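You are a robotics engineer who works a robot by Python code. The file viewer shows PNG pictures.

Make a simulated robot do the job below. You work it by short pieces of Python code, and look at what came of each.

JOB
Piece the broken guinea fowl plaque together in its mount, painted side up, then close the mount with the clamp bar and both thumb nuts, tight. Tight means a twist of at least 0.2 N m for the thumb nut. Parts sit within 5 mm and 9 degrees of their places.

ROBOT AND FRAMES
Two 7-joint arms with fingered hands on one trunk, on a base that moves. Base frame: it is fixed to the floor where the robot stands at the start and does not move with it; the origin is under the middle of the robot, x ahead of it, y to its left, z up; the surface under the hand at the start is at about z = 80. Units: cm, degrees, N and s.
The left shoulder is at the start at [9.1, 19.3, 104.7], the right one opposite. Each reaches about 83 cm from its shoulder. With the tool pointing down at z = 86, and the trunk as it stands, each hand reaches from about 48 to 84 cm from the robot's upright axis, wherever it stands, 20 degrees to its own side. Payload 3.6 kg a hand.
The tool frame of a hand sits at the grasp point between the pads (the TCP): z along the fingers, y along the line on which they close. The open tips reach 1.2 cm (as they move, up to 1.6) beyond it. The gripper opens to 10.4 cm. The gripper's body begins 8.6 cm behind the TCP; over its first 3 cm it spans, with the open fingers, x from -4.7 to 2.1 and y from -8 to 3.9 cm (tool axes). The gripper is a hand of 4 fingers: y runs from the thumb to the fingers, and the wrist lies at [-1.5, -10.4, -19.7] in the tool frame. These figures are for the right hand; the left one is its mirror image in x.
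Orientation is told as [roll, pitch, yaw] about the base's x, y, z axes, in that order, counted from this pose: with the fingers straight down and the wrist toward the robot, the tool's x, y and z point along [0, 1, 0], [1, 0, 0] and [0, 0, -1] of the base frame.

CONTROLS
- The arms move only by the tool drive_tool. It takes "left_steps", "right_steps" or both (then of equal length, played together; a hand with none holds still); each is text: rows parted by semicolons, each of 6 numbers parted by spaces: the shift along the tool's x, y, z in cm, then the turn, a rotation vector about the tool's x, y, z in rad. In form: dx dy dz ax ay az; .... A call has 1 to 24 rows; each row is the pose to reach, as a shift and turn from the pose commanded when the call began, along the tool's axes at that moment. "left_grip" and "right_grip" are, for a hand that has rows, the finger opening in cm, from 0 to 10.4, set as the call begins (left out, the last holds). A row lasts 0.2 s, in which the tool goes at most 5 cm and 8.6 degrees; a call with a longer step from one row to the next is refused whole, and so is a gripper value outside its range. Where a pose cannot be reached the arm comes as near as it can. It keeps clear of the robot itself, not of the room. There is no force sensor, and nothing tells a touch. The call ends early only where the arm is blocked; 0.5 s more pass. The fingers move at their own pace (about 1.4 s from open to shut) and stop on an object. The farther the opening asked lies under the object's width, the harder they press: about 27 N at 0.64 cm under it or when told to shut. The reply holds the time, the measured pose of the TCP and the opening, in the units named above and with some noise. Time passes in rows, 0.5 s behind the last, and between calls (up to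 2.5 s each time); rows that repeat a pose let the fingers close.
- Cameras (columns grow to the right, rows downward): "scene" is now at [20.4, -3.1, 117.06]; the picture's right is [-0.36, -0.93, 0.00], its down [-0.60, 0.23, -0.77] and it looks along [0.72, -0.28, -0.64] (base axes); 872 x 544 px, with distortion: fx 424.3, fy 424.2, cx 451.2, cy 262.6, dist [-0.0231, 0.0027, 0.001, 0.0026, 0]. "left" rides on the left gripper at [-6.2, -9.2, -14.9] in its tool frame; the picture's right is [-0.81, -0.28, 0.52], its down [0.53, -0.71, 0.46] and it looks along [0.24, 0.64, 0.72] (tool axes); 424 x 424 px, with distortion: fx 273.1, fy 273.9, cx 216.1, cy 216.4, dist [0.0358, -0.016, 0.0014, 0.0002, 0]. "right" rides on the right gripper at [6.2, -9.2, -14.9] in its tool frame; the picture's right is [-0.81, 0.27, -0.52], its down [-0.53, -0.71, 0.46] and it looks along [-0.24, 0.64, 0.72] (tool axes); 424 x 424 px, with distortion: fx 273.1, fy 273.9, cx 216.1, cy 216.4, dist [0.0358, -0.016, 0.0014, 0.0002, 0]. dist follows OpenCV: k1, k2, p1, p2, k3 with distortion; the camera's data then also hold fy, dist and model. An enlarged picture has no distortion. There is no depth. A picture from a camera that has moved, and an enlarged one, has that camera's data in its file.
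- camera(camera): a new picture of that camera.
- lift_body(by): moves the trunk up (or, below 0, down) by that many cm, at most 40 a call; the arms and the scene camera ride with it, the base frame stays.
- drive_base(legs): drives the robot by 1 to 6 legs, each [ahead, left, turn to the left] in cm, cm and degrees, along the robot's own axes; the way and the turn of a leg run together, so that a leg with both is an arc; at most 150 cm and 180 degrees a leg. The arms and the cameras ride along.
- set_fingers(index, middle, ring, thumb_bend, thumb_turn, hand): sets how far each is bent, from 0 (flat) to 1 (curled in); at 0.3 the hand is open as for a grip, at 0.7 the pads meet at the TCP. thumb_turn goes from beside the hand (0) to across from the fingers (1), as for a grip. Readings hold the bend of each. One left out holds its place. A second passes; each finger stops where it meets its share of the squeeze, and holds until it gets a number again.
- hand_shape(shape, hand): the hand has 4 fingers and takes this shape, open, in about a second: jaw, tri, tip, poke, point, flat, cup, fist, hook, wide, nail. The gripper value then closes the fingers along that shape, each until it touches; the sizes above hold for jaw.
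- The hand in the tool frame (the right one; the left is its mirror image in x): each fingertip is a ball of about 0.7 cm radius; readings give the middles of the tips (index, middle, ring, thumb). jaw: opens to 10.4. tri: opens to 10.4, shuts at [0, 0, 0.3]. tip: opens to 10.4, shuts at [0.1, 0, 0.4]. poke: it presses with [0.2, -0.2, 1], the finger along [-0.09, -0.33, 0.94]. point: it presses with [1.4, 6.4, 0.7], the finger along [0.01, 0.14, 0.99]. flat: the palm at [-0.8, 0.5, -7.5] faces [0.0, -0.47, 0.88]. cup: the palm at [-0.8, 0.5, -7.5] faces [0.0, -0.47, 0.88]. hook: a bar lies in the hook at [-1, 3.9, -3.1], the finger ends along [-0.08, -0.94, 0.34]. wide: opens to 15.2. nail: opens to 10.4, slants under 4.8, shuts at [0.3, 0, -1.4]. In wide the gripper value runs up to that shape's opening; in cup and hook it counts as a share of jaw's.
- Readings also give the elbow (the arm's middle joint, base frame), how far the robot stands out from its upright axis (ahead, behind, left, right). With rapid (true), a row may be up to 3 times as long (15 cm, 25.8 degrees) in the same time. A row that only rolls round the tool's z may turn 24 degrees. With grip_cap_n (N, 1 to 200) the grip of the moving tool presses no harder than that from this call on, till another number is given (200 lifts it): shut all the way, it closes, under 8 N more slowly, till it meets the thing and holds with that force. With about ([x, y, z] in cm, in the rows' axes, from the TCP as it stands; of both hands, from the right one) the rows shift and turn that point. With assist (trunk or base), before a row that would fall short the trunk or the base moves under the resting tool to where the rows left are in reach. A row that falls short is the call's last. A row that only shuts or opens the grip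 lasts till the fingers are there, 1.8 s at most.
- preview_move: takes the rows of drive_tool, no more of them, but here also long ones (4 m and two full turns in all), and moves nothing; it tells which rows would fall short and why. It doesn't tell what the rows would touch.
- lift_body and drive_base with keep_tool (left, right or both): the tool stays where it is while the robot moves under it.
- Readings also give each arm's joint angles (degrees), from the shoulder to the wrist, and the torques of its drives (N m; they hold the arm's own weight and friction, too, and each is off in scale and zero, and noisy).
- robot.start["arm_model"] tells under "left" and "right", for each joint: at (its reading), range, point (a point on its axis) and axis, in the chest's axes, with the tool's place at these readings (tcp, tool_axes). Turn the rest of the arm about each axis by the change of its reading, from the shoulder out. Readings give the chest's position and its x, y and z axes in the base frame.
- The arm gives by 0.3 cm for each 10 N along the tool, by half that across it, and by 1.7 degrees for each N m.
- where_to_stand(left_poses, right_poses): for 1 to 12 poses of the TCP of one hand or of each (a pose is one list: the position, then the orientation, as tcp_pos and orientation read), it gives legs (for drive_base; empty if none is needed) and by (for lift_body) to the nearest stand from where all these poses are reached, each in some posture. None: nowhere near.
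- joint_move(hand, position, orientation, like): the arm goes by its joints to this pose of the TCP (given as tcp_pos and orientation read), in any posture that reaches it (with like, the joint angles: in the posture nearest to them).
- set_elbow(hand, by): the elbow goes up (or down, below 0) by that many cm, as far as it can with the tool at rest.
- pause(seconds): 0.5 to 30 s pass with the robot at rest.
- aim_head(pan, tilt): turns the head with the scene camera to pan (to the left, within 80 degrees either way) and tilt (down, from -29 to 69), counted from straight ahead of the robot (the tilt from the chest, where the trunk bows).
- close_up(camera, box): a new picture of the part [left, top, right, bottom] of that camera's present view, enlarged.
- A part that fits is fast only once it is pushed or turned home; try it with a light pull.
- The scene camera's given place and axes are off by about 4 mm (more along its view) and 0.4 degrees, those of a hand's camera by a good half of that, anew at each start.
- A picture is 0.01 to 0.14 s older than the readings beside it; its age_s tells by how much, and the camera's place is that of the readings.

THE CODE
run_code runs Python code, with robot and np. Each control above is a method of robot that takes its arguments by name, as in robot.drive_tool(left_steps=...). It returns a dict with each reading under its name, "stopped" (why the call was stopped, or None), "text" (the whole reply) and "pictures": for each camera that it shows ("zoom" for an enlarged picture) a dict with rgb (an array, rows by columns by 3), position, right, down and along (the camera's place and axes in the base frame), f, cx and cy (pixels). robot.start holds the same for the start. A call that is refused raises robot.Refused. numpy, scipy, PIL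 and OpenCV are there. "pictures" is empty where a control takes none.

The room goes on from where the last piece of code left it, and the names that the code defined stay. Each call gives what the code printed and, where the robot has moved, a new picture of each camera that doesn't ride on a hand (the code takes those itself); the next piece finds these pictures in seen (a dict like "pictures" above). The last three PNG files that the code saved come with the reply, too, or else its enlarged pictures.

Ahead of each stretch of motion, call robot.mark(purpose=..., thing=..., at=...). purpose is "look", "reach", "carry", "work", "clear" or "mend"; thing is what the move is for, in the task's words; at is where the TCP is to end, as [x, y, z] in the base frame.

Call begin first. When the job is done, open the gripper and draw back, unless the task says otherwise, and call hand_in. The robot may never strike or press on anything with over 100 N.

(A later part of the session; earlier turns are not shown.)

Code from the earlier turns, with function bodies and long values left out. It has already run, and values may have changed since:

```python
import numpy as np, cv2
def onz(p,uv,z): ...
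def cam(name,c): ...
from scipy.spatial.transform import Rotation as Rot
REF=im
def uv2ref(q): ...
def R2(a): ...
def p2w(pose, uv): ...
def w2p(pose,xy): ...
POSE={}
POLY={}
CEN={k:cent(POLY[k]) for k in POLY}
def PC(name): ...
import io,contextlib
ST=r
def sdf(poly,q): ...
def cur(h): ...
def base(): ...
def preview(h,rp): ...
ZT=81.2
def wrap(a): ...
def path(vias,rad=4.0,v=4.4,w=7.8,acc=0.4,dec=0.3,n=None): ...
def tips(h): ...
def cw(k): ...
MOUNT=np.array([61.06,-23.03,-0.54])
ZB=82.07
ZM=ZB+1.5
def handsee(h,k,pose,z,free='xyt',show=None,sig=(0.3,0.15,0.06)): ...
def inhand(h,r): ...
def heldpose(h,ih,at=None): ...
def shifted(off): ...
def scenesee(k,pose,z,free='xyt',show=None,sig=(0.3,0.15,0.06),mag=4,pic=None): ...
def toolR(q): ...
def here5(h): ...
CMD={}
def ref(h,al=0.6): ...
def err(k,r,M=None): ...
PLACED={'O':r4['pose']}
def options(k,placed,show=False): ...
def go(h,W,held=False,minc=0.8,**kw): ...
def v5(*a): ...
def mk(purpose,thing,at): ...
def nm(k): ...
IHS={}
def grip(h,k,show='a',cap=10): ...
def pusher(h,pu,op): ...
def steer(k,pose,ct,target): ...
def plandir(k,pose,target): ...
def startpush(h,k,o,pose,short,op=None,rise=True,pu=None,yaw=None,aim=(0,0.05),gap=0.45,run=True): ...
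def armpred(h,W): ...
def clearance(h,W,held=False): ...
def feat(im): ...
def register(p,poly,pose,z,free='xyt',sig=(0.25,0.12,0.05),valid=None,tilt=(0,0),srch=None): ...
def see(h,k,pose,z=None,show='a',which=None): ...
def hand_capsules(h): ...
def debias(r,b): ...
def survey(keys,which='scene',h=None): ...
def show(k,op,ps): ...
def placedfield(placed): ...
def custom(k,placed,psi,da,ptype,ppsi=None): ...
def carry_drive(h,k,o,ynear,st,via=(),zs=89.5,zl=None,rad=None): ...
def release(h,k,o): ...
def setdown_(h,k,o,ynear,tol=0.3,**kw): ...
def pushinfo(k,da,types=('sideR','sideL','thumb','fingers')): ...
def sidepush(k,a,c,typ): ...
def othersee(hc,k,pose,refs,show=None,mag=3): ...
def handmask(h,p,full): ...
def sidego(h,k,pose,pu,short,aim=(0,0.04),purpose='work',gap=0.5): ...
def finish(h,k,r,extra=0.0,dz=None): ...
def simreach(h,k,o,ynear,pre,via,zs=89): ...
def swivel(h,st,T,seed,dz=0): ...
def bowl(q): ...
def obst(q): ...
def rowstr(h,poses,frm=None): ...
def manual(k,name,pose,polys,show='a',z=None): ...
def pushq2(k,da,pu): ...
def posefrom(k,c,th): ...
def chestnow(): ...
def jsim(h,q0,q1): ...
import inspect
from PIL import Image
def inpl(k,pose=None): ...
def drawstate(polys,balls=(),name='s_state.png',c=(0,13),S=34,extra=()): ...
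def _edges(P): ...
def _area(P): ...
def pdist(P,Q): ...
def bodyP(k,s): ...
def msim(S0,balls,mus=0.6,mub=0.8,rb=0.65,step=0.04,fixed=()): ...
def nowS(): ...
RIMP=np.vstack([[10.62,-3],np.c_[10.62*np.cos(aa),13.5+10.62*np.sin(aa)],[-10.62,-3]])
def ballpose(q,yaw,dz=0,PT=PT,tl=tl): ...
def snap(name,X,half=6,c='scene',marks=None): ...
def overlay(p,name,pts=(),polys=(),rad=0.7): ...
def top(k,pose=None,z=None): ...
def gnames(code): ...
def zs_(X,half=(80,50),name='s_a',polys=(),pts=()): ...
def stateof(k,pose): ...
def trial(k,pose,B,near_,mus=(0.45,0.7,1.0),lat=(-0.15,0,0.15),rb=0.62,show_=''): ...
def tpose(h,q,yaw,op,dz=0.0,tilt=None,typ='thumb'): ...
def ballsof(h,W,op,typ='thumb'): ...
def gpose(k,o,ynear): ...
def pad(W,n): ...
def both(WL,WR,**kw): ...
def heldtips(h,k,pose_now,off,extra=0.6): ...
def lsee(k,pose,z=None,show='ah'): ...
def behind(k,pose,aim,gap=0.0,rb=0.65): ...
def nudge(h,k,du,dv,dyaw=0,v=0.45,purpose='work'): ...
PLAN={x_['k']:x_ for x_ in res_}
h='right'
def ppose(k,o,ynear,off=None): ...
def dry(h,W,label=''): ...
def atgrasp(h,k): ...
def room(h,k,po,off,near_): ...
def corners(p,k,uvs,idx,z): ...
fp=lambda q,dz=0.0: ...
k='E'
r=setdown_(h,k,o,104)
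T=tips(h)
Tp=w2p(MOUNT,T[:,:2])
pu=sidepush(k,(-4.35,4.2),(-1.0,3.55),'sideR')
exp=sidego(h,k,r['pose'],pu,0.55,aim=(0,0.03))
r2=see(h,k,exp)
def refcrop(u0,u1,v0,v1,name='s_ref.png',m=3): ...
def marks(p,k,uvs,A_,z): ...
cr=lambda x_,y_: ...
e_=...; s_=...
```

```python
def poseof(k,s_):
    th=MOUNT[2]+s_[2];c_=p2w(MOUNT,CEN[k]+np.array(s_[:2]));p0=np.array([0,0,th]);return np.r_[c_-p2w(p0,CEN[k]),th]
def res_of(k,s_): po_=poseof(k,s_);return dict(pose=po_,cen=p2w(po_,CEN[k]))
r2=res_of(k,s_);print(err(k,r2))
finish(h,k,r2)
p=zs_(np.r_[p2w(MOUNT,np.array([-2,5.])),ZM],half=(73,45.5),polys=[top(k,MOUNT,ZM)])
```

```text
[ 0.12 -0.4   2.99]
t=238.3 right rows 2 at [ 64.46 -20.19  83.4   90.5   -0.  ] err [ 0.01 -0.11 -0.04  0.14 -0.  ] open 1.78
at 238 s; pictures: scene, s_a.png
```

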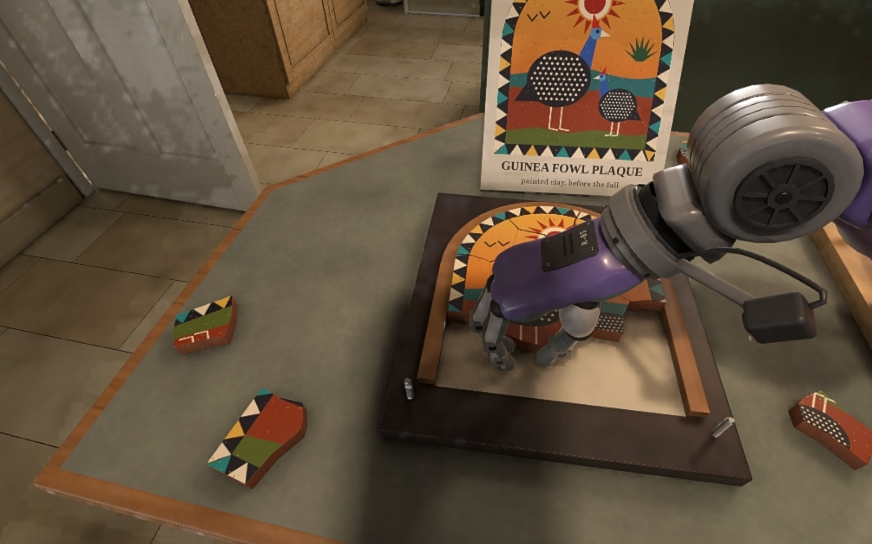

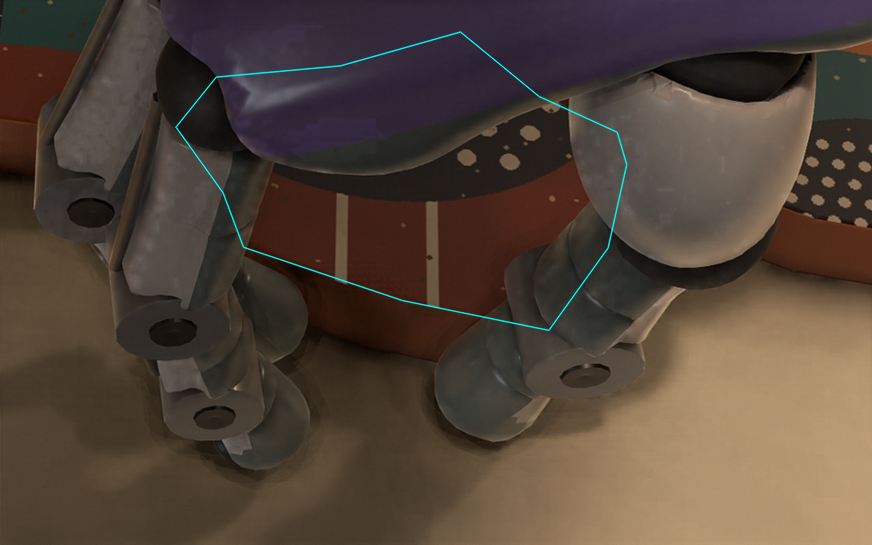

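```python
print(marks(PC('s_a'),k,[(342,194),(432,202),(430,257),(510,161),(552,198),(403,225)],[cr(357,448),cr(523,445),cr(517,571),cr(670,337),cr(747,411),cr(470,505)],ZM))
PLACED['E']=MOUNT.copy();k='F';o=PLAN[k]['o']
print({k_:(np.round(v_,2).tolist() if isinstance(v_,(float,np.ndarray)) else v_) for k_,v_ in o.items()});print(POLY[k].round(2).tolist(),CEN[k],POSE[k],cw(k))
w=ref(h);G_=gpose(k,o,7)
W1=path([w,w+v5(-0.7,0,0.2),w+v5(-0.9,0,4),v5(80,-38,94,35,0),G_+v5(-2,0,8),G_+v5(0,0,4),G_],rad=3,dec=0.25)
D_,Er,pts_=dry(h,W1,'pick');print(Er.round(1),D_[::3].round())
print(robot.where_to_stand(right_poses=[[float(x_) for x_ in G_[:3]]+[0,0,float(G_[3])]])['text'][:300])
```

```text
(array([0.08573729, 0.00656701, 0.87203722]), np.float64(0.015904832258241575))
{'psi': 5, 'b': 0.6, 'ang': 5.62, 'w': 5.99, 'g': [9.05, 7.73], 'tips': [[9.37, 4.05], [9.53, 11.52], [7.92, 11.31]], 'a': [-0.09, 1.0], 'cost': 1.04, 'L': 2.6, 'da': np.int64(-5), 'off': [-0.23, -2.59], 'push': {'type': 'thumb', 'pts': array([[8.08317651, 4.16308202]]), 'psi': np.int64(-5), 'an': np.float64(4.7824070318074865), 'base': 0}, 'tot': 3.78}
[[6.25, 8.37], [5.88, 6.25], [6.5, 5.17], [8.92, 4.75], [10.47, 4.73], [10.47, 10.78], [9.0, 10.83], [7.15, 10.42]] [8.45073572 7.67556193] [ 95.59743021 -37.53330328   2.17354756] [103.55073674 -45.64885279]
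pick rows 18 max err 0.0 at 0 max joint step 13.0 end [117.0, 49.0, -83.0, 47.0, 82.0, -50.0, 6.0] {'petals': (2.6, 17), 'rack': (5.0, 17), 'card': (2.2, 12), 'fore-petals': (3.6, 17), 'upper-petals': (4.6, 17)}
[0. 0. 0. 0. 0. 0. 0. 0. 0. 0. 0. 0. 0. 0. 0. 0. 0. 0.] [[131.  65. -99. 135.  94. -49.  -8.]
 [134.  76. -92. 132.  97. -57.  -2.]
 [134.  82. -87. 124.  93. -62.   8.]
 [132.  79. -84. 108.  86. -66.  15.]
 [127.  66. -85.  80.  80. -62.  15.]
 [121.  50. -84.  48.  82. -54.   7.]]
legs: [[7.5, -7.5, 0.0]]
by: 0.0
at 238 s; pictures: scene
```

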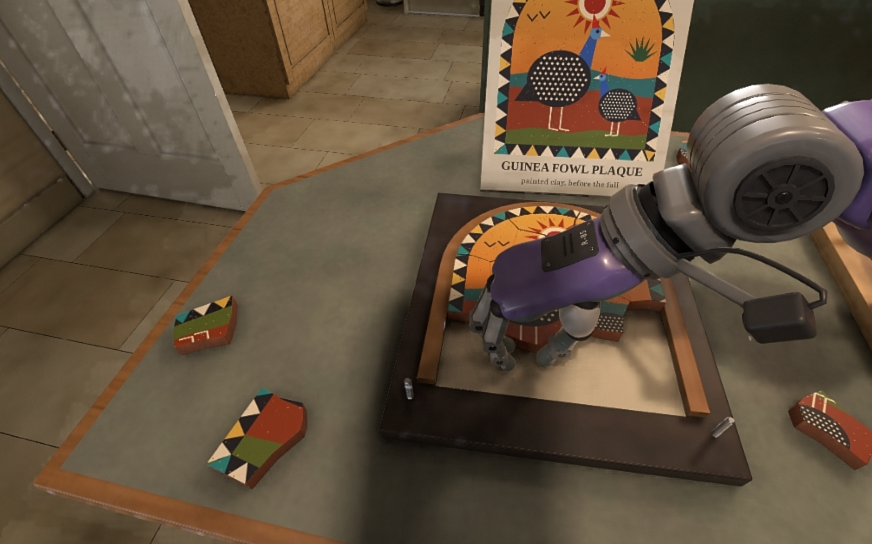

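```python
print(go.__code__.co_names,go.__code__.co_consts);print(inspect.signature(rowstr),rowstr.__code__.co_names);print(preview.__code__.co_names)
W1=path([w,w+v5(-0.7,0,0.2),w+v5(-0.9,0,4),v5(80,-40,94,35,0),G_+v5(-3,-0.7,8),G_+v5(0,0,4),G_],rad=3,dec=0.25)
def rowsfor(h,W):
    p0=CMD[h][:3] if h in CMD else cur(h)[0];R0_=toolR(CMD[h]) if h in CMD else cur(h)[1]
    return '; '.join(' '.join(f'{x_:.4f}' for x_ in np.r_[R0_.T@(q[:3]-p0),Rot.from_matrix(R0_.T@toolR(q)).as_rotvec()]) for q in W)
print(clearance(h,W1));print(robot.preview_move(right_steps=rowsfor(h,W1))['text'][:600])
```

```text
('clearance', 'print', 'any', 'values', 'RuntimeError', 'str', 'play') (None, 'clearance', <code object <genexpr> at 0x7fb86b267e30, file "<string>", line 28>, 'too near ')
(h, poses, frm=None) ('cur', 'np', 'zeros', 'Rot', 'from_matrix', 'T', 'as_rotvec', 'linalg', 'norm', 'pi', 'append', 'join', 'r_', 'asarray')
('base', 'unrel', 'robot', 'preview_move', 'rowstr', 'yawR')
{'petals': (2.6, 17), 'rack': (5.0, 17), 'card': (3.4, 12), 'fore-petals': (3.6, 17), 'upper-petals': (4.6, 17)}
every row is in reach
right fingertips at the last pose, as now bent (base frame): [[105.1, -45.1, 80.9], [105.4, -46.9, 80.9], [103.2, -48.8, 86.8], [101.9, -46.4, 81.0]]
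at 238 s; pictures: scene
```

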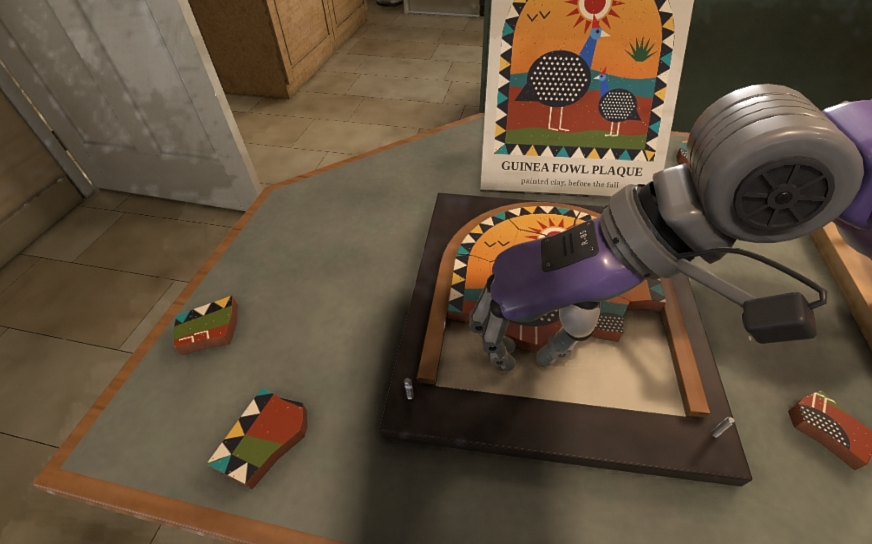

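```python
mk('reach',nm(k),G_);go(h,W1,grip={h:8.0},cap=200)
atgrasp(h,k)
r=handsee(h,k,POSE[k],ZT,show='ah');print(r['cen']-cw(k))
survey('ECPHD')
```

```text
clearance {'petals': (2.6, 17), 'rack': (5.0, 17), 'card': (3.4, 12), 'fore-petals': (3.6, 17), 'upper-petals': (4.6, 17)}
t=242.4 right rows 18 at [103.48 -46.29  81.28   7.2   -0.  ] err [-0.15 -0.05 -0.06  0.03 -0.  ] open 8.14
tips to outline [1.63, 1.53, 1.92] z [0.9  0.85 1.  ] [122.1, 49.9, -95.4, 46.9, 90.1, -46.3, 6.3]
right cam F: cen [103.47 -45.48] th 2.38 z 81.46 tilt [0. 0.] score 0.892 seen 0.93
[-0.0822103   0.17248409]
E [0.08 0.01 0.48] (0.99,1.00); C [-0.07 -0.    1.45] (0.99,1.00); P [-0.14 -0.02  1.65] (1.00,1.00); H [ 0.15  0.12 -0.16] (1.00,1.00); D [0.08 0.06 1.14] (1.00,1.00);
at 242 s; pictures: scene, ah.png
```

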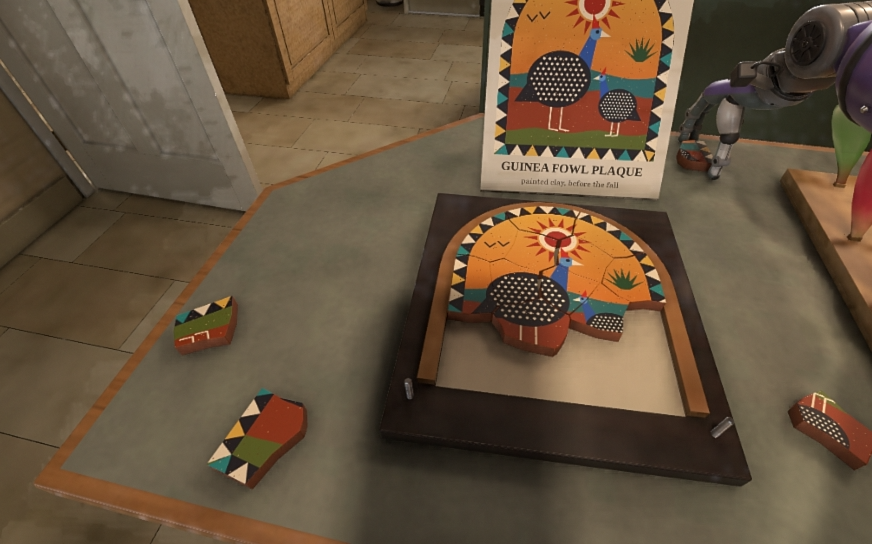

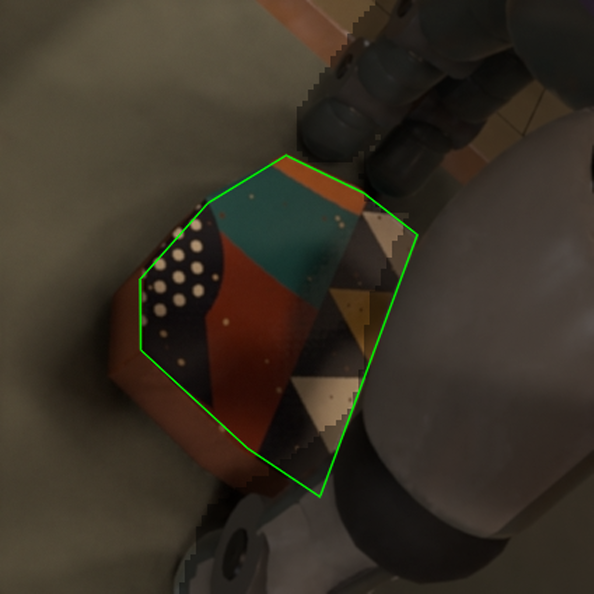

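```python
rg=grip(h,k)
r=handsee(h,k,POSE[k],ZT);IHS[h]=inhand(h,r);print(r['cen']-cw(k),IHS[h],ST['right_fingertips'])
po,z=heldpose(h,IHS[h]);T=tips(h);print([round(float(sdf(p2w(po,POLY[k]),T[i,:2])),2) for i in (0,1,3)])
for off in (o['off'],(-0.3,-3.0),(-0.4,-3.5)): room(h,k,po,np.array(off),'DN')
drawstate({**{j:inpl(j) for j in PLACED},k:POLY[k]+(-0.35,-3.2)},heldtips(h,k,po,np.array((-0.35,-3.2)))[1],c=(0,9),extra=[RIMP])
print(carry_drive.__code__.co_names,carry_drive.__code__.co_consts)
```

```text
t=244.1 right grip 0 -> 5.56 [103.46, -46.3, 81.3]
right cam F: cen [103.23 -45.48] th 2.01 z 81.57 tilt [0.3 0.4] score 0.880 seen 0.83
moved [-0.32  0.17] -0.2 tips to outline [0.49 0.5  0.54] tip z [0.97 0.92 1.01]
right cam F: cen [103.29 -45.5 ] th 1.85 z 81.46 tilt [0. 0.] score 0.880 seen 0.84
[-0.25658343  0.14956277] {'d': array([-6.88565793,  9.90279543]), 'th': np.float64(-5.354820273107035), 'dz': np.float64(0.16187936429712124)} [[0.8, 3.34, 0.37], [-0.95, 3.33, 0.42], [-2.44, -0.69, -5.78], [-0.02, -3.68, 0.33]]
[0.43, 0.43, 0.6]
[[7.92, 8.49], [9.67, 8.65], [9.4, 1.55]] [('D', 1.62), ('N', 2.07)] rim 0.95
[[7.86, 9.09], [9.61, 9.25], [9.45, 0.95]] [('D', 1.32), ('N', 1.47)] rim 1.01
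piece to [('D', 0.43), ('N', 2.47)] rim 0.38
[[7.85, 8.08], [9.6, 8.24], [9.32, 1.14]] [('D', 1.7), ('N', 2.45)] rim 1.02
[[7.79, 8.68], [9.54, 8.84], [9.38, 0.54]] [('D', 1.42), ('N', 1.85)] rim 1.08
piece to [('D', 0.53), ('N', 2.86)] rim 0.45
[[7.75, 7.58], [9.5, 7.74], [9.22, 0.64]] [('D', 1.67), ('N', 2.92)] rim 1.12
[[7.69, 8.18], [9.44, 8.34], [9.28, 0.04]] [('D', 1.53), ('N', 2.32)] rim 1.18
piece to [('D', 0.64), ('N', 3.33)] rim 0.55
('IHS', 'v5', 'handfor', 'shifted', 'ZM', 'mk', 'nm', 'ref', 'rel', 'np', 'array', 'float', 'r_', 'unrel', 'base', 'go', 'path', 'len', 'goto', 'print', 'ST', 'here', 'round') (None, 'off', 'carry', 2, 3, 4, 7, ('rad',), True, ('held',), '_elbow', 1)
at 244 s; pictures: scene, a.png, s_state.png
```

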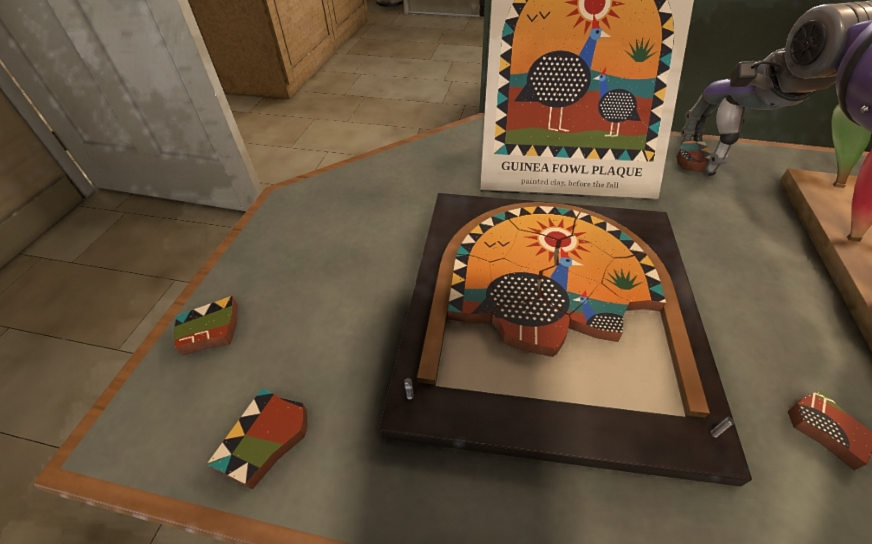

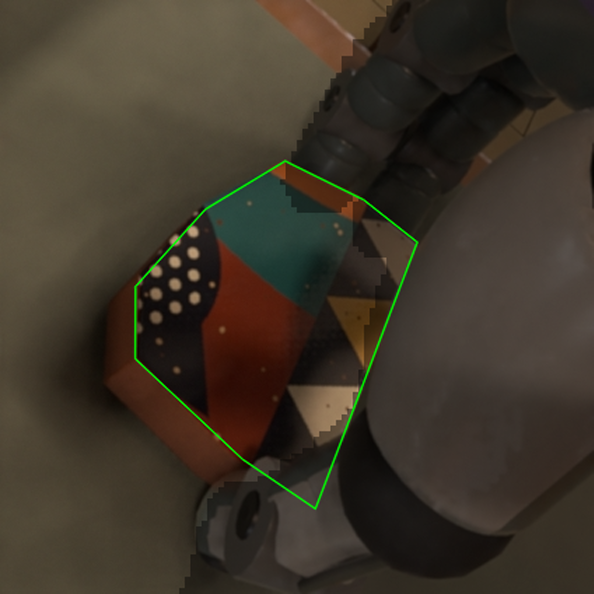

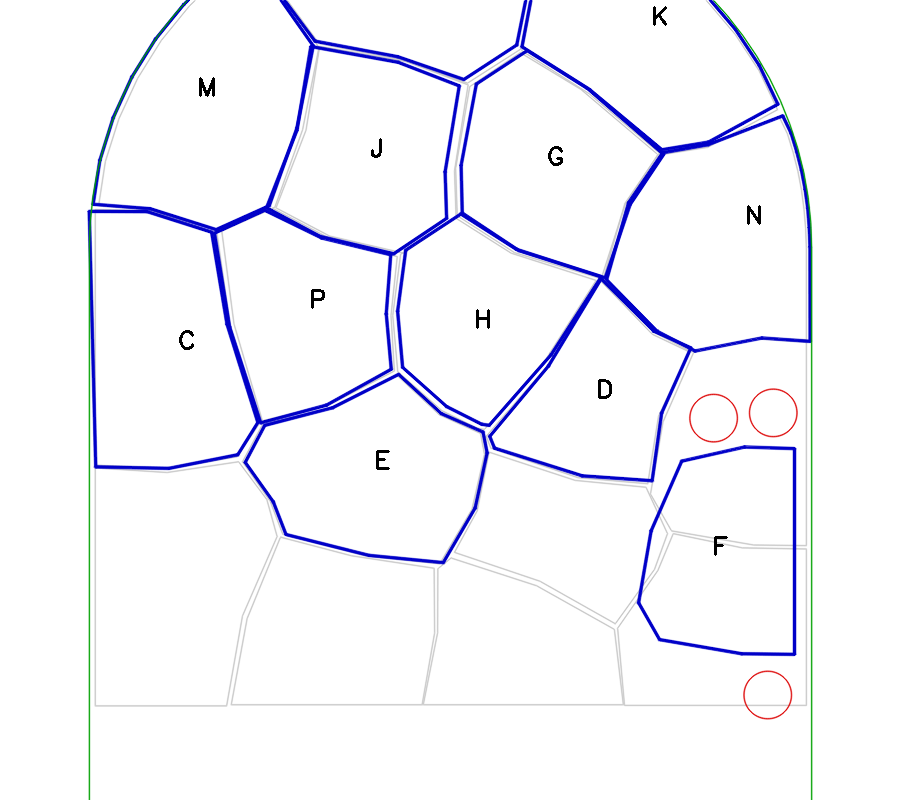

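```python
o=dict(PLAN['F']['o']);o['off']=np.array([-0.42,-3.3])
st2=np.array([11,-25,15.])
out=carry_drive(h,k,o,4,st2,via=[v5(88,-44,90,6,0)],zs=88.5)
print(out,base(),here5(h),here5('left'),ST['right_joint angles'])
po,z=heldpose(h,IHS[h]);print(stateof(k,po).round(2),z)
r=handsee(h,k,po,z,show='ah');print(err(k,r))
```

```text
clearance {'petals': (3.0, 0), 'rack': (2.1, 0), 'card': (1.8, 4)}
t=247.0 right rows 12 at [ 78.24 -27.11  88.67   4.8   -0.2 ] err [ 0.05  0.12  0.17  0.19 -0.2 ] open 5.36
base [11.44, -24.98, 14.7] t 248.6 chest [18.26, -23.05, 106.27]
[48.12, -62.23, 108.74] [ 65.4 -31.8  88.6   4.9]
None [ 11.44 -24.98  14.7 ] [ 65.42 -31.8   88.6    4.9   -0.1 ] [ 41.4   24.59 101.01   5.1   -0.2 ] [140.9, 62.2, -101.4, 129.0, 60.8, -79.3, 80.4]
[-0.49 -3.35  0.09] 88.76187936429712
right cam F: cen [ 65.2  -30.96] th -0.59 z 88.76 tilt [0. 0.] score 0.841 seen 0.83
[-0.52 -3.44 -0.05]
at 249 s; pictures: scene, ah.png
```

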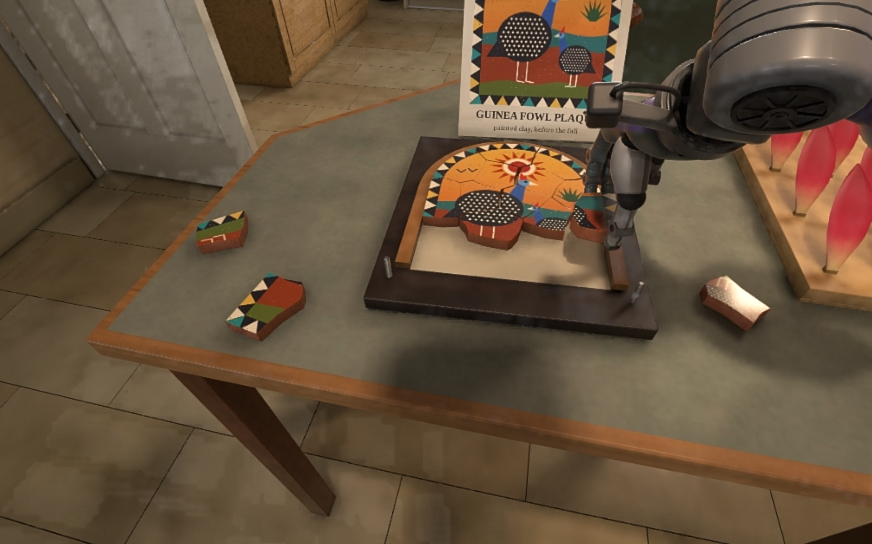

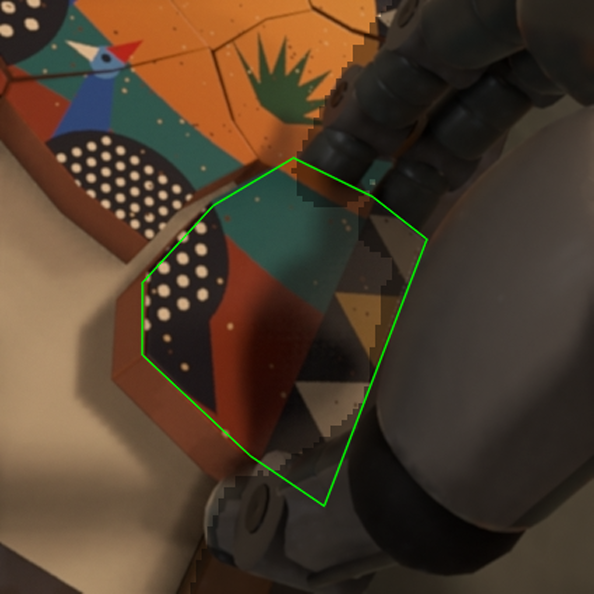

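```python
rd=handsee(h,'D',PLACED['D'],ZM);bias=(err('D',rd)-stateof('D',PLACED['D']));print('bias',bias.round(2))
s_=err(k,r)-np.r_[bias[:2]*0.7,0];w=CMD[h].copy() if h in CMD else ref(h)
w=ref(h);d_=o['off']-s_[:2];e=w+v5(R2(MOUNT[2])@np.array([d_[1],-d_[0]]),ZM-z-0.0,-s_[2],0);print(d_.round(2),e.round(2))
mk('carry',nm(k),e);go(h,path([w,e+v5(0,0,2.5),e],rad=0.5,v=2.0,acc=0.6,dec=0.25),held=True)
po,z=heldpose(h,IHS[h]);r=handsee(h,k,po,ZM,show='ah');print(err(k,r),z)
assert abs(z-ZM)<0.3 and np.abs(err(k,r)[:2]-o['off']).max()<0.35
release(h,k,o);r=see(h,k,r['pose'],show=None)
T=tips(h);Tp=w2p(MOUNT,T[:,:2]);print(Tp.round(2),pdist(inpl(k,r['pose']),Tp[[0,1,3]])[0],ST['right_opening'])
```

```text
right cam D: cen [ 70.14 -27.28] th 0.47 z 83.57 tilt [0. 0.] score 0.983 seen 1.00
bias [-0.16  0.03 -0.13]
[-0.01  0.16] [ 65.58 -31.79  83.41   4.95  -0.1 ]
t=249.8 right rows 5 at [ 65.6  -31.86  83.43   4.9   -0.1 ] err [ 0.02 -0.07  0.02 -0.05  0.  ] open 5.36
right cam F: cen [ 65.25 -31.03] th -0.40 z 83.57 tilt [0. 0.] score 0.854 seen 0.85
[-0.46 -3.39  0.14] 83.59187936429713
t=252.0 right grip 6.62 -> 6.74 [65.75, -31.71, 83.36]
scene F: cen [ 65.43 -31.06] th -0.03 z 83.57 tilt [0. 0.] score 0.837 seen 0.72
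right cam F: cen [ 65.51 -31.03] th -0.02 z 83.57 tilt [0. 0.] score 0.864 seen 0.89
  err [-0.45 -3.13  0.52]
[[ 7.39  8.79]
 [ 9.18  8.91]
 [11.28  4.33]
 [ 9.04  0.69]] [1.31475038 1.22154922 0.92788886] 6.74
at 252 s; pictures: scene, ah.png
```

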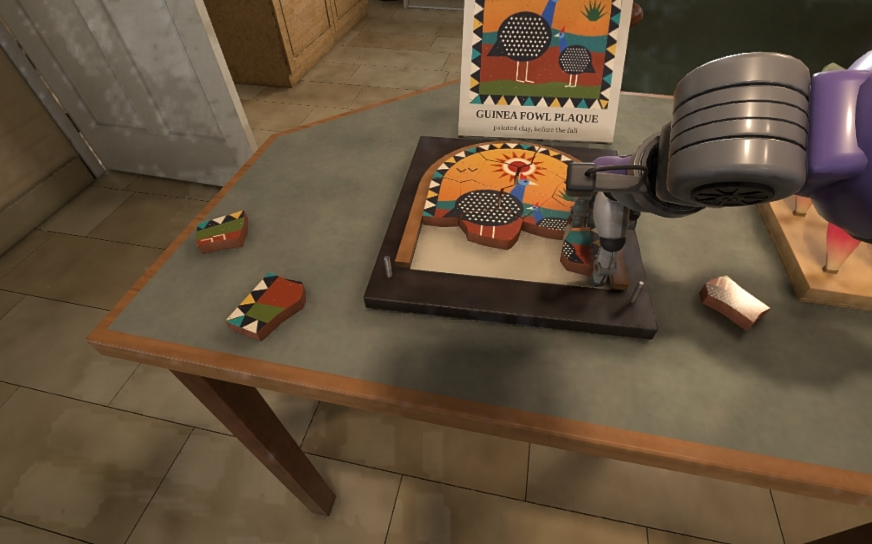

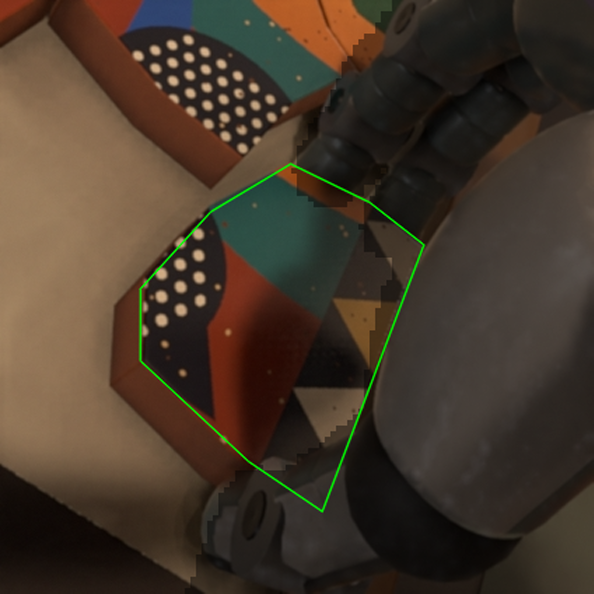

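```python
def thumbgo(h,k,pose,aim,yaw,near_,short=0.6,sim=True,extra=0.12,run=True):
    q,d,L=behind(k,pose,aim);print('ball',q.round(2),'dir',d.round(2),'L',round(L,2))
    if sim: trial(k,pose,[q-0.5*d,q+L*d],near_,mus=(0.5,0.8),rb=0.65)
    op=ST[h+'_opening'];w=ref(h);b0=ballsof(h,[w],op)[0];a_=w2p(MOUNT,MOUNT[:2]+cur(h)[1][:2,1])
    V=[w,tpose(h,b0[:2]+(extra if extra else 0)*a_*(pdist(inpl(k,pose),b0[None,:2])[0][0]>1.0),w[3],op,0.2),tpose(h,q-0.5*d,yaw,op,0.05)]
    W=np.vstack([path(V[:2],v=2.0,acc=0.8,dec=0.8),path([V[1],V[2],tpose(h,q+(L-short)*d,yaw,op)],rad=0.25,v=0.75,acc=0.7,dec=0.4)])
    bb=ballsof(h,W,op);print(np.c_[bb,pdist(inpl(k,pose),bb[:,:2])[0]].round(2).tolist())
    if not run: return W
    mk('work',nm(k)+': push it home',W[-1]);go(h,W,al=0)
    return shifted(np.array(aim)-short*d)
exp=thumbgo(h,k,r['pose'],(0.08,0.03),-4,'DN')
r2=see(h,k,exp)
```

```text
ball [7.42 1.13] dir [0.17 0.99] L 3.21
  mu 0.5 F(0.12,-0.01,-1) f1 | F(0.09,0.02,0) f1 | F(-0.04,0.06,3) f2
  mu 0.8 F(0.12,-0.01,-1) f1 | F(0.09,0.02,0) f1 | F(-0.04,0.06,3) f2
[[9.1, 0.62, 1.07, 1.0], [9.1, 0.62, 1.17, 1.0], [9.1, 0.64, 1.25, 0.98], [8.34, 0.63, 1.19, 1.01], [7.37, 0.74, 1.1, 1.05], [7.47, 1.44, 1.09, 0.34], [7.59, 2.15, 1.08, -0.38], [7.71, 2.86, 1.06, -1.09], [7.81, 3.42, 1.05, -1.67], [7.85, 3.7, 1.05, -1.95]]
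t=254.4 right rows 10 at [ 68.57 -31.16  84.32  -4.   -13.2 ] err [-0.01 -0.   -0.02  0.   -0.13] open 6.74
scene F: cen [ 68.36 -31.53] th 3.31 z 83.57 tilt [0. 0.] score 0.684 seen 0.21
right cam F: cen [ 68.33 -31.43] th 1.09 z 83.57 tilt [0. 0.] score 0.785 seen 0.70
  err [-0.08 -0.29  1.63]
at 254 s; pictures: scene, as.png, ah.png
```

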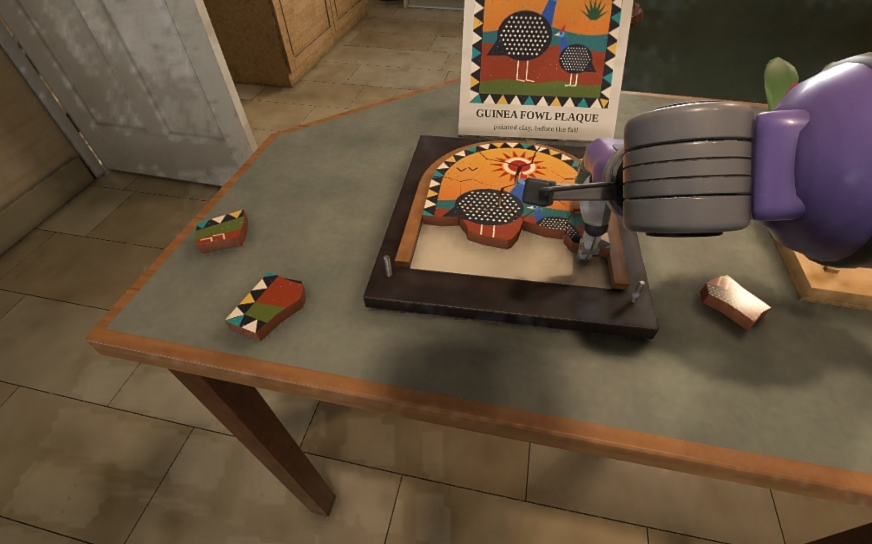

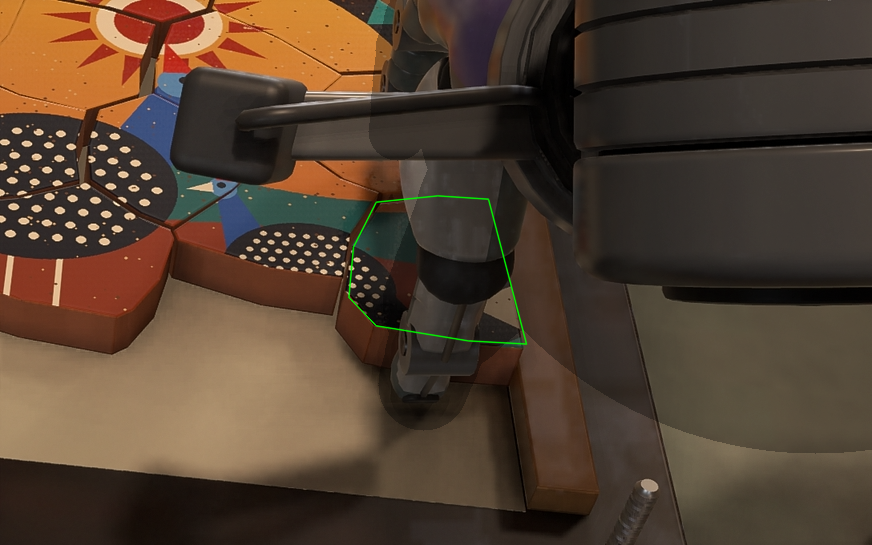

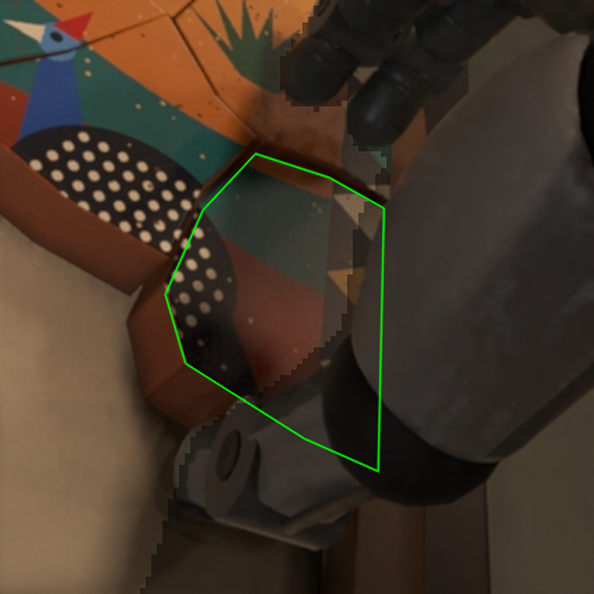

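```python
def relsee(h,k,pose,refs,show='ah'):
    with contextlib.redirect_stdout(io.StringIO()):
        r_=handsee(h,k,pose,ZM,show=show);bs=[]
        for j in refs:
            rj=handsee(h,j,PLACED[j],ZM)
            if rj is not None and rj['score']>0.85 and rj['frac']>0.3: bs.append(err(j,rj)-stateof(j,PLACED[j]))
    if r_ is None: print('not seen');return None
    b_=np.mean(bs,0) if bs else np.zeros(3);s_=err(k,r_)-np.r_[b_[:2],0];print(k,s_.round(2),'score',round(r_['score'],2),round(r_['frac'],2),'bias',np.round(bs,2).tolist());return s_
s_=relsee(h,k,r2['pose'],'DN')
nudge(h,k,float(np.clip(0.06-s_[0]-0.05*s_[2],-0.15,0.15)),float(0.05-s_[1]))
s_=relsee(h,k,MOUNT,'DN')
```

```text
F [ 0.07 -0.32  1.64] score 0.78 0.7 bias [[-0.15, 0.03, 0.1]]
t=255.1 right rows 2 at [ 68.97 -30.94  84.28  -4.   -13.2 ] err [ 0.02  0.13 -0.06  0.   -0.13] open 6.77
F [ 0.05 -0.07 -0.02] score 0.8 0.66 bias [[-0.02, -0.1, -0.0]]
at 255 s; pictures: scene, ah.png
```

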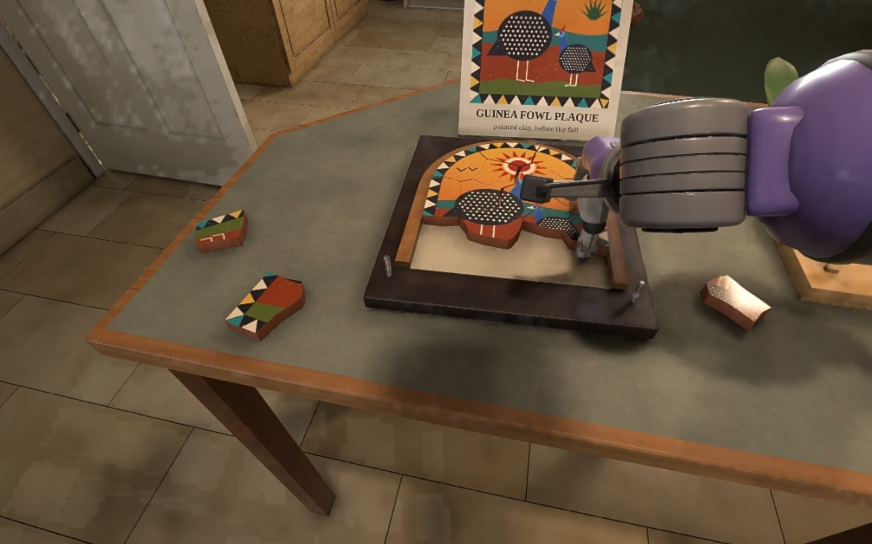

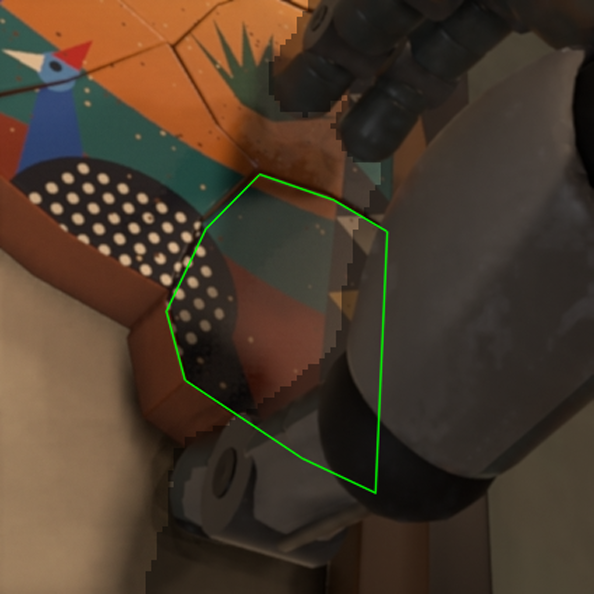

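```python
PLACED['F']=poseof('F',s_);pl=list('OKMJPGNHDCEF')
def desc(o): return {k_:(np.round(v_,2).tolist() if isinstance(v_,(float,np.ndarray)) else v_) for k_,v_ in o.items() if k_!='push'}
for j in 'IB':
    print(j,desc(PLAN[j]['o']),CEN[j].round(2),POLY[j].round(2).tolist());op_=options(j,pl);show(j,op_,sorted(op_))
oI,oB=PLAN['I']['o'],PLAN['B']['o']
drawstate({**{j:inpl(j) for j in PLACED},'I':POLY['I']+oI['off'],'B':POLY['B']+oB['off']},np.vstack([oI['tips']+oI['off'],oB['tips']+oB['off']]),c=(0,5),extra=[RIMP[RIMP[:,1]>-1]])
```

```text
I {'psi': -20, 'b': -0.0, 'ang': 9.42, 'w': 3.34, 'g': [3.44, 5.11], 'tips': [[2.62, 2.88], [5.06, 7.22], [3.43, 7.46]], 'a': [0.34, 0.94], 'cost': 0.94, 'L': 2.4, 'da': np.int64(-10), 'off': [-0.42, -2.36], 'tot': 4.31} [3.42 5.08] [[0.78, 5.75], [0.12, 4.53], [2.63, 3.68], [4.85, 2.43], [6.0, 4.03], [6.38, 5.08], [5.75, 6.45], [3.67, 6.65], [1.13, 7.48]]
  I psi -115 tot 4.5 ang 11 b 0.8 w 5.3 L 2.9@-5 sideL psi -128 an 1 base 3.3
  I psi -110 tot 3.9 ang 9 b -0.0 w 5.5 L 3.3@-5 sideL psi -128 an 1 base 3.3
  I psi -105 tot 4.7 ang 14 b -0.0 w 5.5 L 3.0@15 sideL psi -102 an 1 base 2.1
  I psi -30 tot 7.2 ang 17 b 0.6 w 3.6 L 3.2@-15 thumb psi -15 an 14 base 0.0
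  I psi -25 tot 5.1 ang 13 b -0.2 w 3.3 L 2.4@-10 thumb psi -10 an 19 base 0.0
  I psi -20 tot 4.3 ang 9 b -0.0 w 3.3 L 2.4@-10 thumb psi -10 an 19 base 0.0
  I psi -15 tot 4.6 ang 6 b -0.8 w 3.2 L 2.4@-10 thumb psi -10 an 19 base 0.0
  I psi 55 tot 5.5 ang 14 b -0.2 w 5.6 L 5.1@-5 sideR psi 78 an 1 base 3.3
  I psi 60 tot 4.7 ang 11 b -0.4 w 5.5 L 4.5@-5 sideR psi 78 an 1 base 3.3
  I psi 65 tot 4.2 ang 11 b -0.0 w 5.6 L 4.5@-5 sideR psi 78 an 1 base 3.3
  I psi 70 tot 3.7 ang 5 b 0.2 w 5.6 L 4.3@-5 sideR psi 78 an 1 base 3.3
  I psi 75 tot 3.6 ang 8 b -0.0 w 5.6 L 3.7@-5 sideR psi 78 an 1 base 3.3
  I psi 80 tot 3.9 ang 11 b -0.0 w 5.7 L 3.4@-5 sideR psi 78 an 1 base 3.3
  I psi 85 tot 5.0 ang 15 b -0.0 w 5.9 L 3.0@-5 sideR psi 78 an 1 base 3.3
  I psi 155 tot 6.5 ang 16 b 0.8 w 3.2 L 2.4@-10 fingers psi 151 an 14 base 1.7
  I psi 160 tot 4.6 ang 6 b 0.8 w 3.2 L 2.4@-10 fingers psi 151 an 14 base 1.7
  I psi 165 tot 4.4 ang 10 b -0.0 w 3.3 L 2.4@-10 fingers psi 151 an 14 base 1.7
  I psi 170 tot 5.6 ang 14 b 0.2 w 3.3 L 2.4@-10 fingers psi 151 an 14 base 1.7
B {'psi': 0, 'b': -0.0, 'ang': 5.15, 'w': 6.97, 'g': [-8.12, 3.5], 'tips': [[-8.12, -0.68], [-7.31, 7.75], [-8.93, 7.62]], 'a': [-0.0, 1.0], 'cost': 0.51, 'L': 2.4, 'da': np.int64(5), 'off': [0.21, -2.39], 'tot': 3.42} [-8.12  3.67] [[-10.45, 0.02], [-6.58, 0.02], [-6.12, 2.67], [-5.1, 5.0], [-5.4, 6.08], [-6.23, 7.2], [-8.33, 6.88], [-10.45, 7.02]]
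  B psi -180 tot 3.8 ang 4 b 0.6 w 6.9 L 2.4@5 fingers psi -180 an 5 base 1.7
  B psi -175 tot 3.9 ang 9 b -0.0 w 6.9 L 2.4@5 fingers psi -180 an 5 base 1.7
  B psi -170 tot 5.0 ang 14 b -0.0 w 7.0 L 2.4@5 fingers psi -180 an 5 base 1.7
  B psi -105 tot 5.9 ang 15 b -0.0 w 4.7 L 5.8@10 sideL psi -108 an 3 base 1.7
  B psi -100 tot 4.7 ang 10 b 0.2 w 4.7 L 5.2@10 sideL psi -108 an 3 base 1.7
  B psi -95 tot 5.1 ang 12 b 0.4 w 4.6 L 5.1@10 sideL psi -108 an 3 base 1.7
  B psi -90 tot 6.4 ang 14 b -0.8 w 5.1 L 5.5@10 sideL psi -108 an 3 base 1.7
  B psi -85 tot 7.1 ang 17 b -0.4 w 5.1 L 5.2@10 sideL psi -108 an 3 base 1.7
  B psi -15 tot 6.8 ang 16 b 0.2 w 7.3 L 4.5@5 thumb psi 5 an 5 base 0.0
  B psi -10 tot 4.7 ang 12 b -0.4 w 7.1 L 2.4@5 thumb psi 5 an 5 base 0.0
  B psi -5 tot 3.8 ang 8 b -0.0 w 7.0 L 2.4@5 thumb psi 5 an 5 base 0.0
  B psi 0 tot 3.4 ang 5 b -0.0 w 7.0 L 2.4@5 thumb psi 5 an 5 base 0.0
  B psi 5 tot 3.4 ang 5 b -0.0 w 7.0 L 2.4@5 thumb psi 5 an 5 base 0.0
  B psi 10 tot 4.0 ang 10 b -0.0 w 7.1 L 2.4@5 thumb psi 5 an 5 base 0.0
  B psi 15 tot 5.7 ang 15 b 0.4 w 7.2 L 2.4@5 thumb psi 5 an 5 base 0.0
  B psi 75 tot 6.9 ang 15 b -0.6 w 4.5 L 6.0@10 sideR psi 110 an 3 base 1.7
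  B psi 80 tot 6.0 ang 14 b -0.2 w 4.6 L 6.0@10 sideR psi 110 an 3 base 1.7
  B psi 100 tot 6.6 ang 15 b 0.8 w 5.4 L 5.8@10 sideR psi 110 an 3 base 1.7
  B psi 105 tot 6.3 ang 15 b 0.6 w 5.5 L 5.3@10 sideR psi 110 an 3 base 1.7
  B psi 175 tot 4.2 ang 5 b 0.8 w 6.9 L 2.4@5 fingers psi -180 an 5 base 1.7
at 255 s; pictures: s_state.png
```

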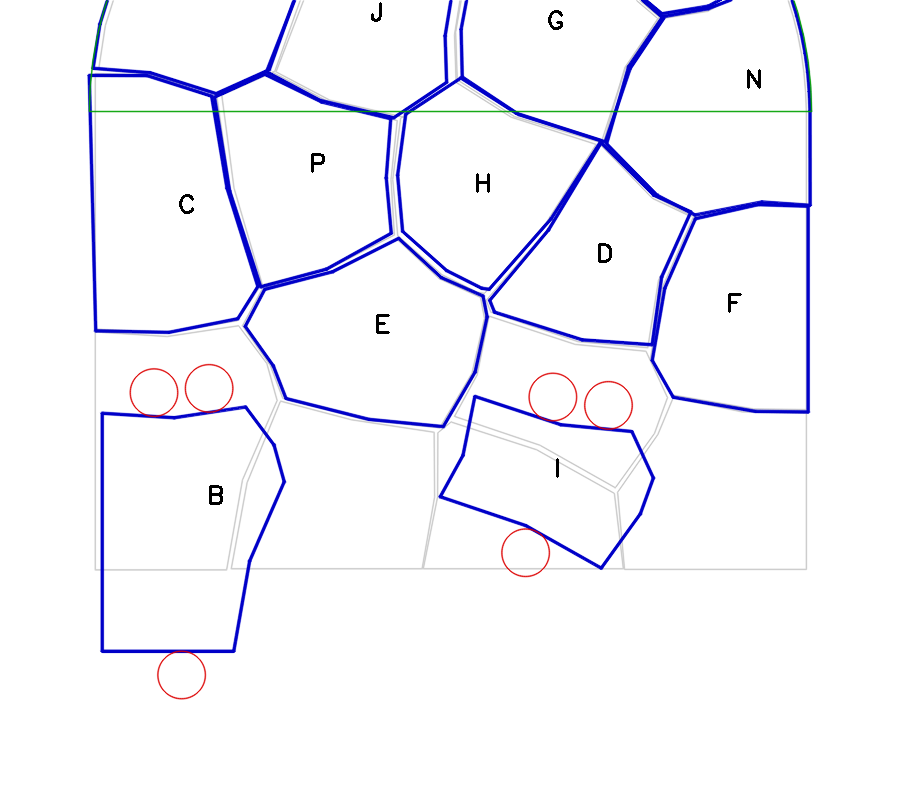

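```python
for j in 'IBA':
    with contextlib.redirect_stdout(io.StringIO()): r=scenesee(j,POSE[j],ZT,mag=6)
    print(j,None if r is None else ((r['cen']-cw(j)).round(2),round(float(wrap(r['pose'][2]-POSE[j][2])),2),round(r['score'],2)))
GI,GB=gpose('I',oI,131),gpose('B',oB,-14)
wr,wl=ref('right'),ref('left')
WR=path([wr,wr+v5(-0.7,0,0.2),wr+v5(-1,0,5,0,4),v5(64,-41,92,70,0),GI+v5(0,0,7,-4),GI],rad=2.5,dec=0.25)
WL=path([wl,GB+v5(-1,2,9),GB],rad=4,dec=0.25,n=len(WR))
D_,Er,pts_=dry('right',WR,'I pick');print(D_[::3].round());_=dry('left',WL,'B pick')
PI=ppose('I',oI,-21);D_,Er,pts_=dry('right',np.vstack([WR,path([GI,GI+v5(0,0,8),PI+v5(0,0,6),PI],rad=2),path([PI,PI+v5(0,0,1,10,-20)])]),'I place')
print(robot.preview_move(right_steps=rowsfor('right',WR),left_steps=rowsfor('left',WL))['text'][:200])
```

```text
I (array([-0.11,  0.12]), -2.27, np.float64(0.53))
B (array([-0.01,  0.02]), 0.06, np.float64(0.99))
A (array([-0.03,  0.01]), -0.02, np.float64(0.99))
I pick rows 22 max err 0.0 at 18 max joint step 14.0 end [115.0, 72.0, -84.0, 89.0, 123.0, -93.0, -100.0] {'petals': (0.7, 21), 'rack': (1.0, 21), 'fore-petals': (2.7, 21)}
[[ 133.   57. -103.  130.   39.  -86.   98.]
 [ 136.   69.  -96.  131.   55.  -73.   70.]
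 [ 135.   79.  -91.  126.   76.  -59.   31.]
 [ 133.   83.  -86.  116.  102.  -61.  -10.]
 [ 129.   82.  -83.  107.  118.  -72.  -42.]
 [ 125.   78.  -81.   98.  125.  -84.  -68.]
 [ 122.   74.  -81.   91.  126.  -97.  -90.]
 [ 115.   72.  -84.   89.  123.  -93. -100.]]
B pick rows 22 max err 0.0 at 19 max joint step 3.0 end [103.0, 61.0, -72.0, 127.0, 58.0, -65.0, 39.0] {}
I place rows 52 max err 0.0 at 51 max joint step 14.0 end [132.0, 39.0, -110.0, 135.0, 34.0, -107.0, 121.0] {'petals': (0.7, 21), 'rack': (1.0, 21), 'fore-petals': (2.7, 21)}
every row is in reach
left fingertips at the last pose, as now bent (base frame): [[59.1, -0.5, 81.0], [59.5, 1.2, 81.0], [55.1, 4.0, 86.9], [51.0, 2.5, 81.1]]
right fingertips at the last pose, as no
at 255 s; pictures: scene, 853_zoom.png, 855_zoom.png, 857_zoom.png
```

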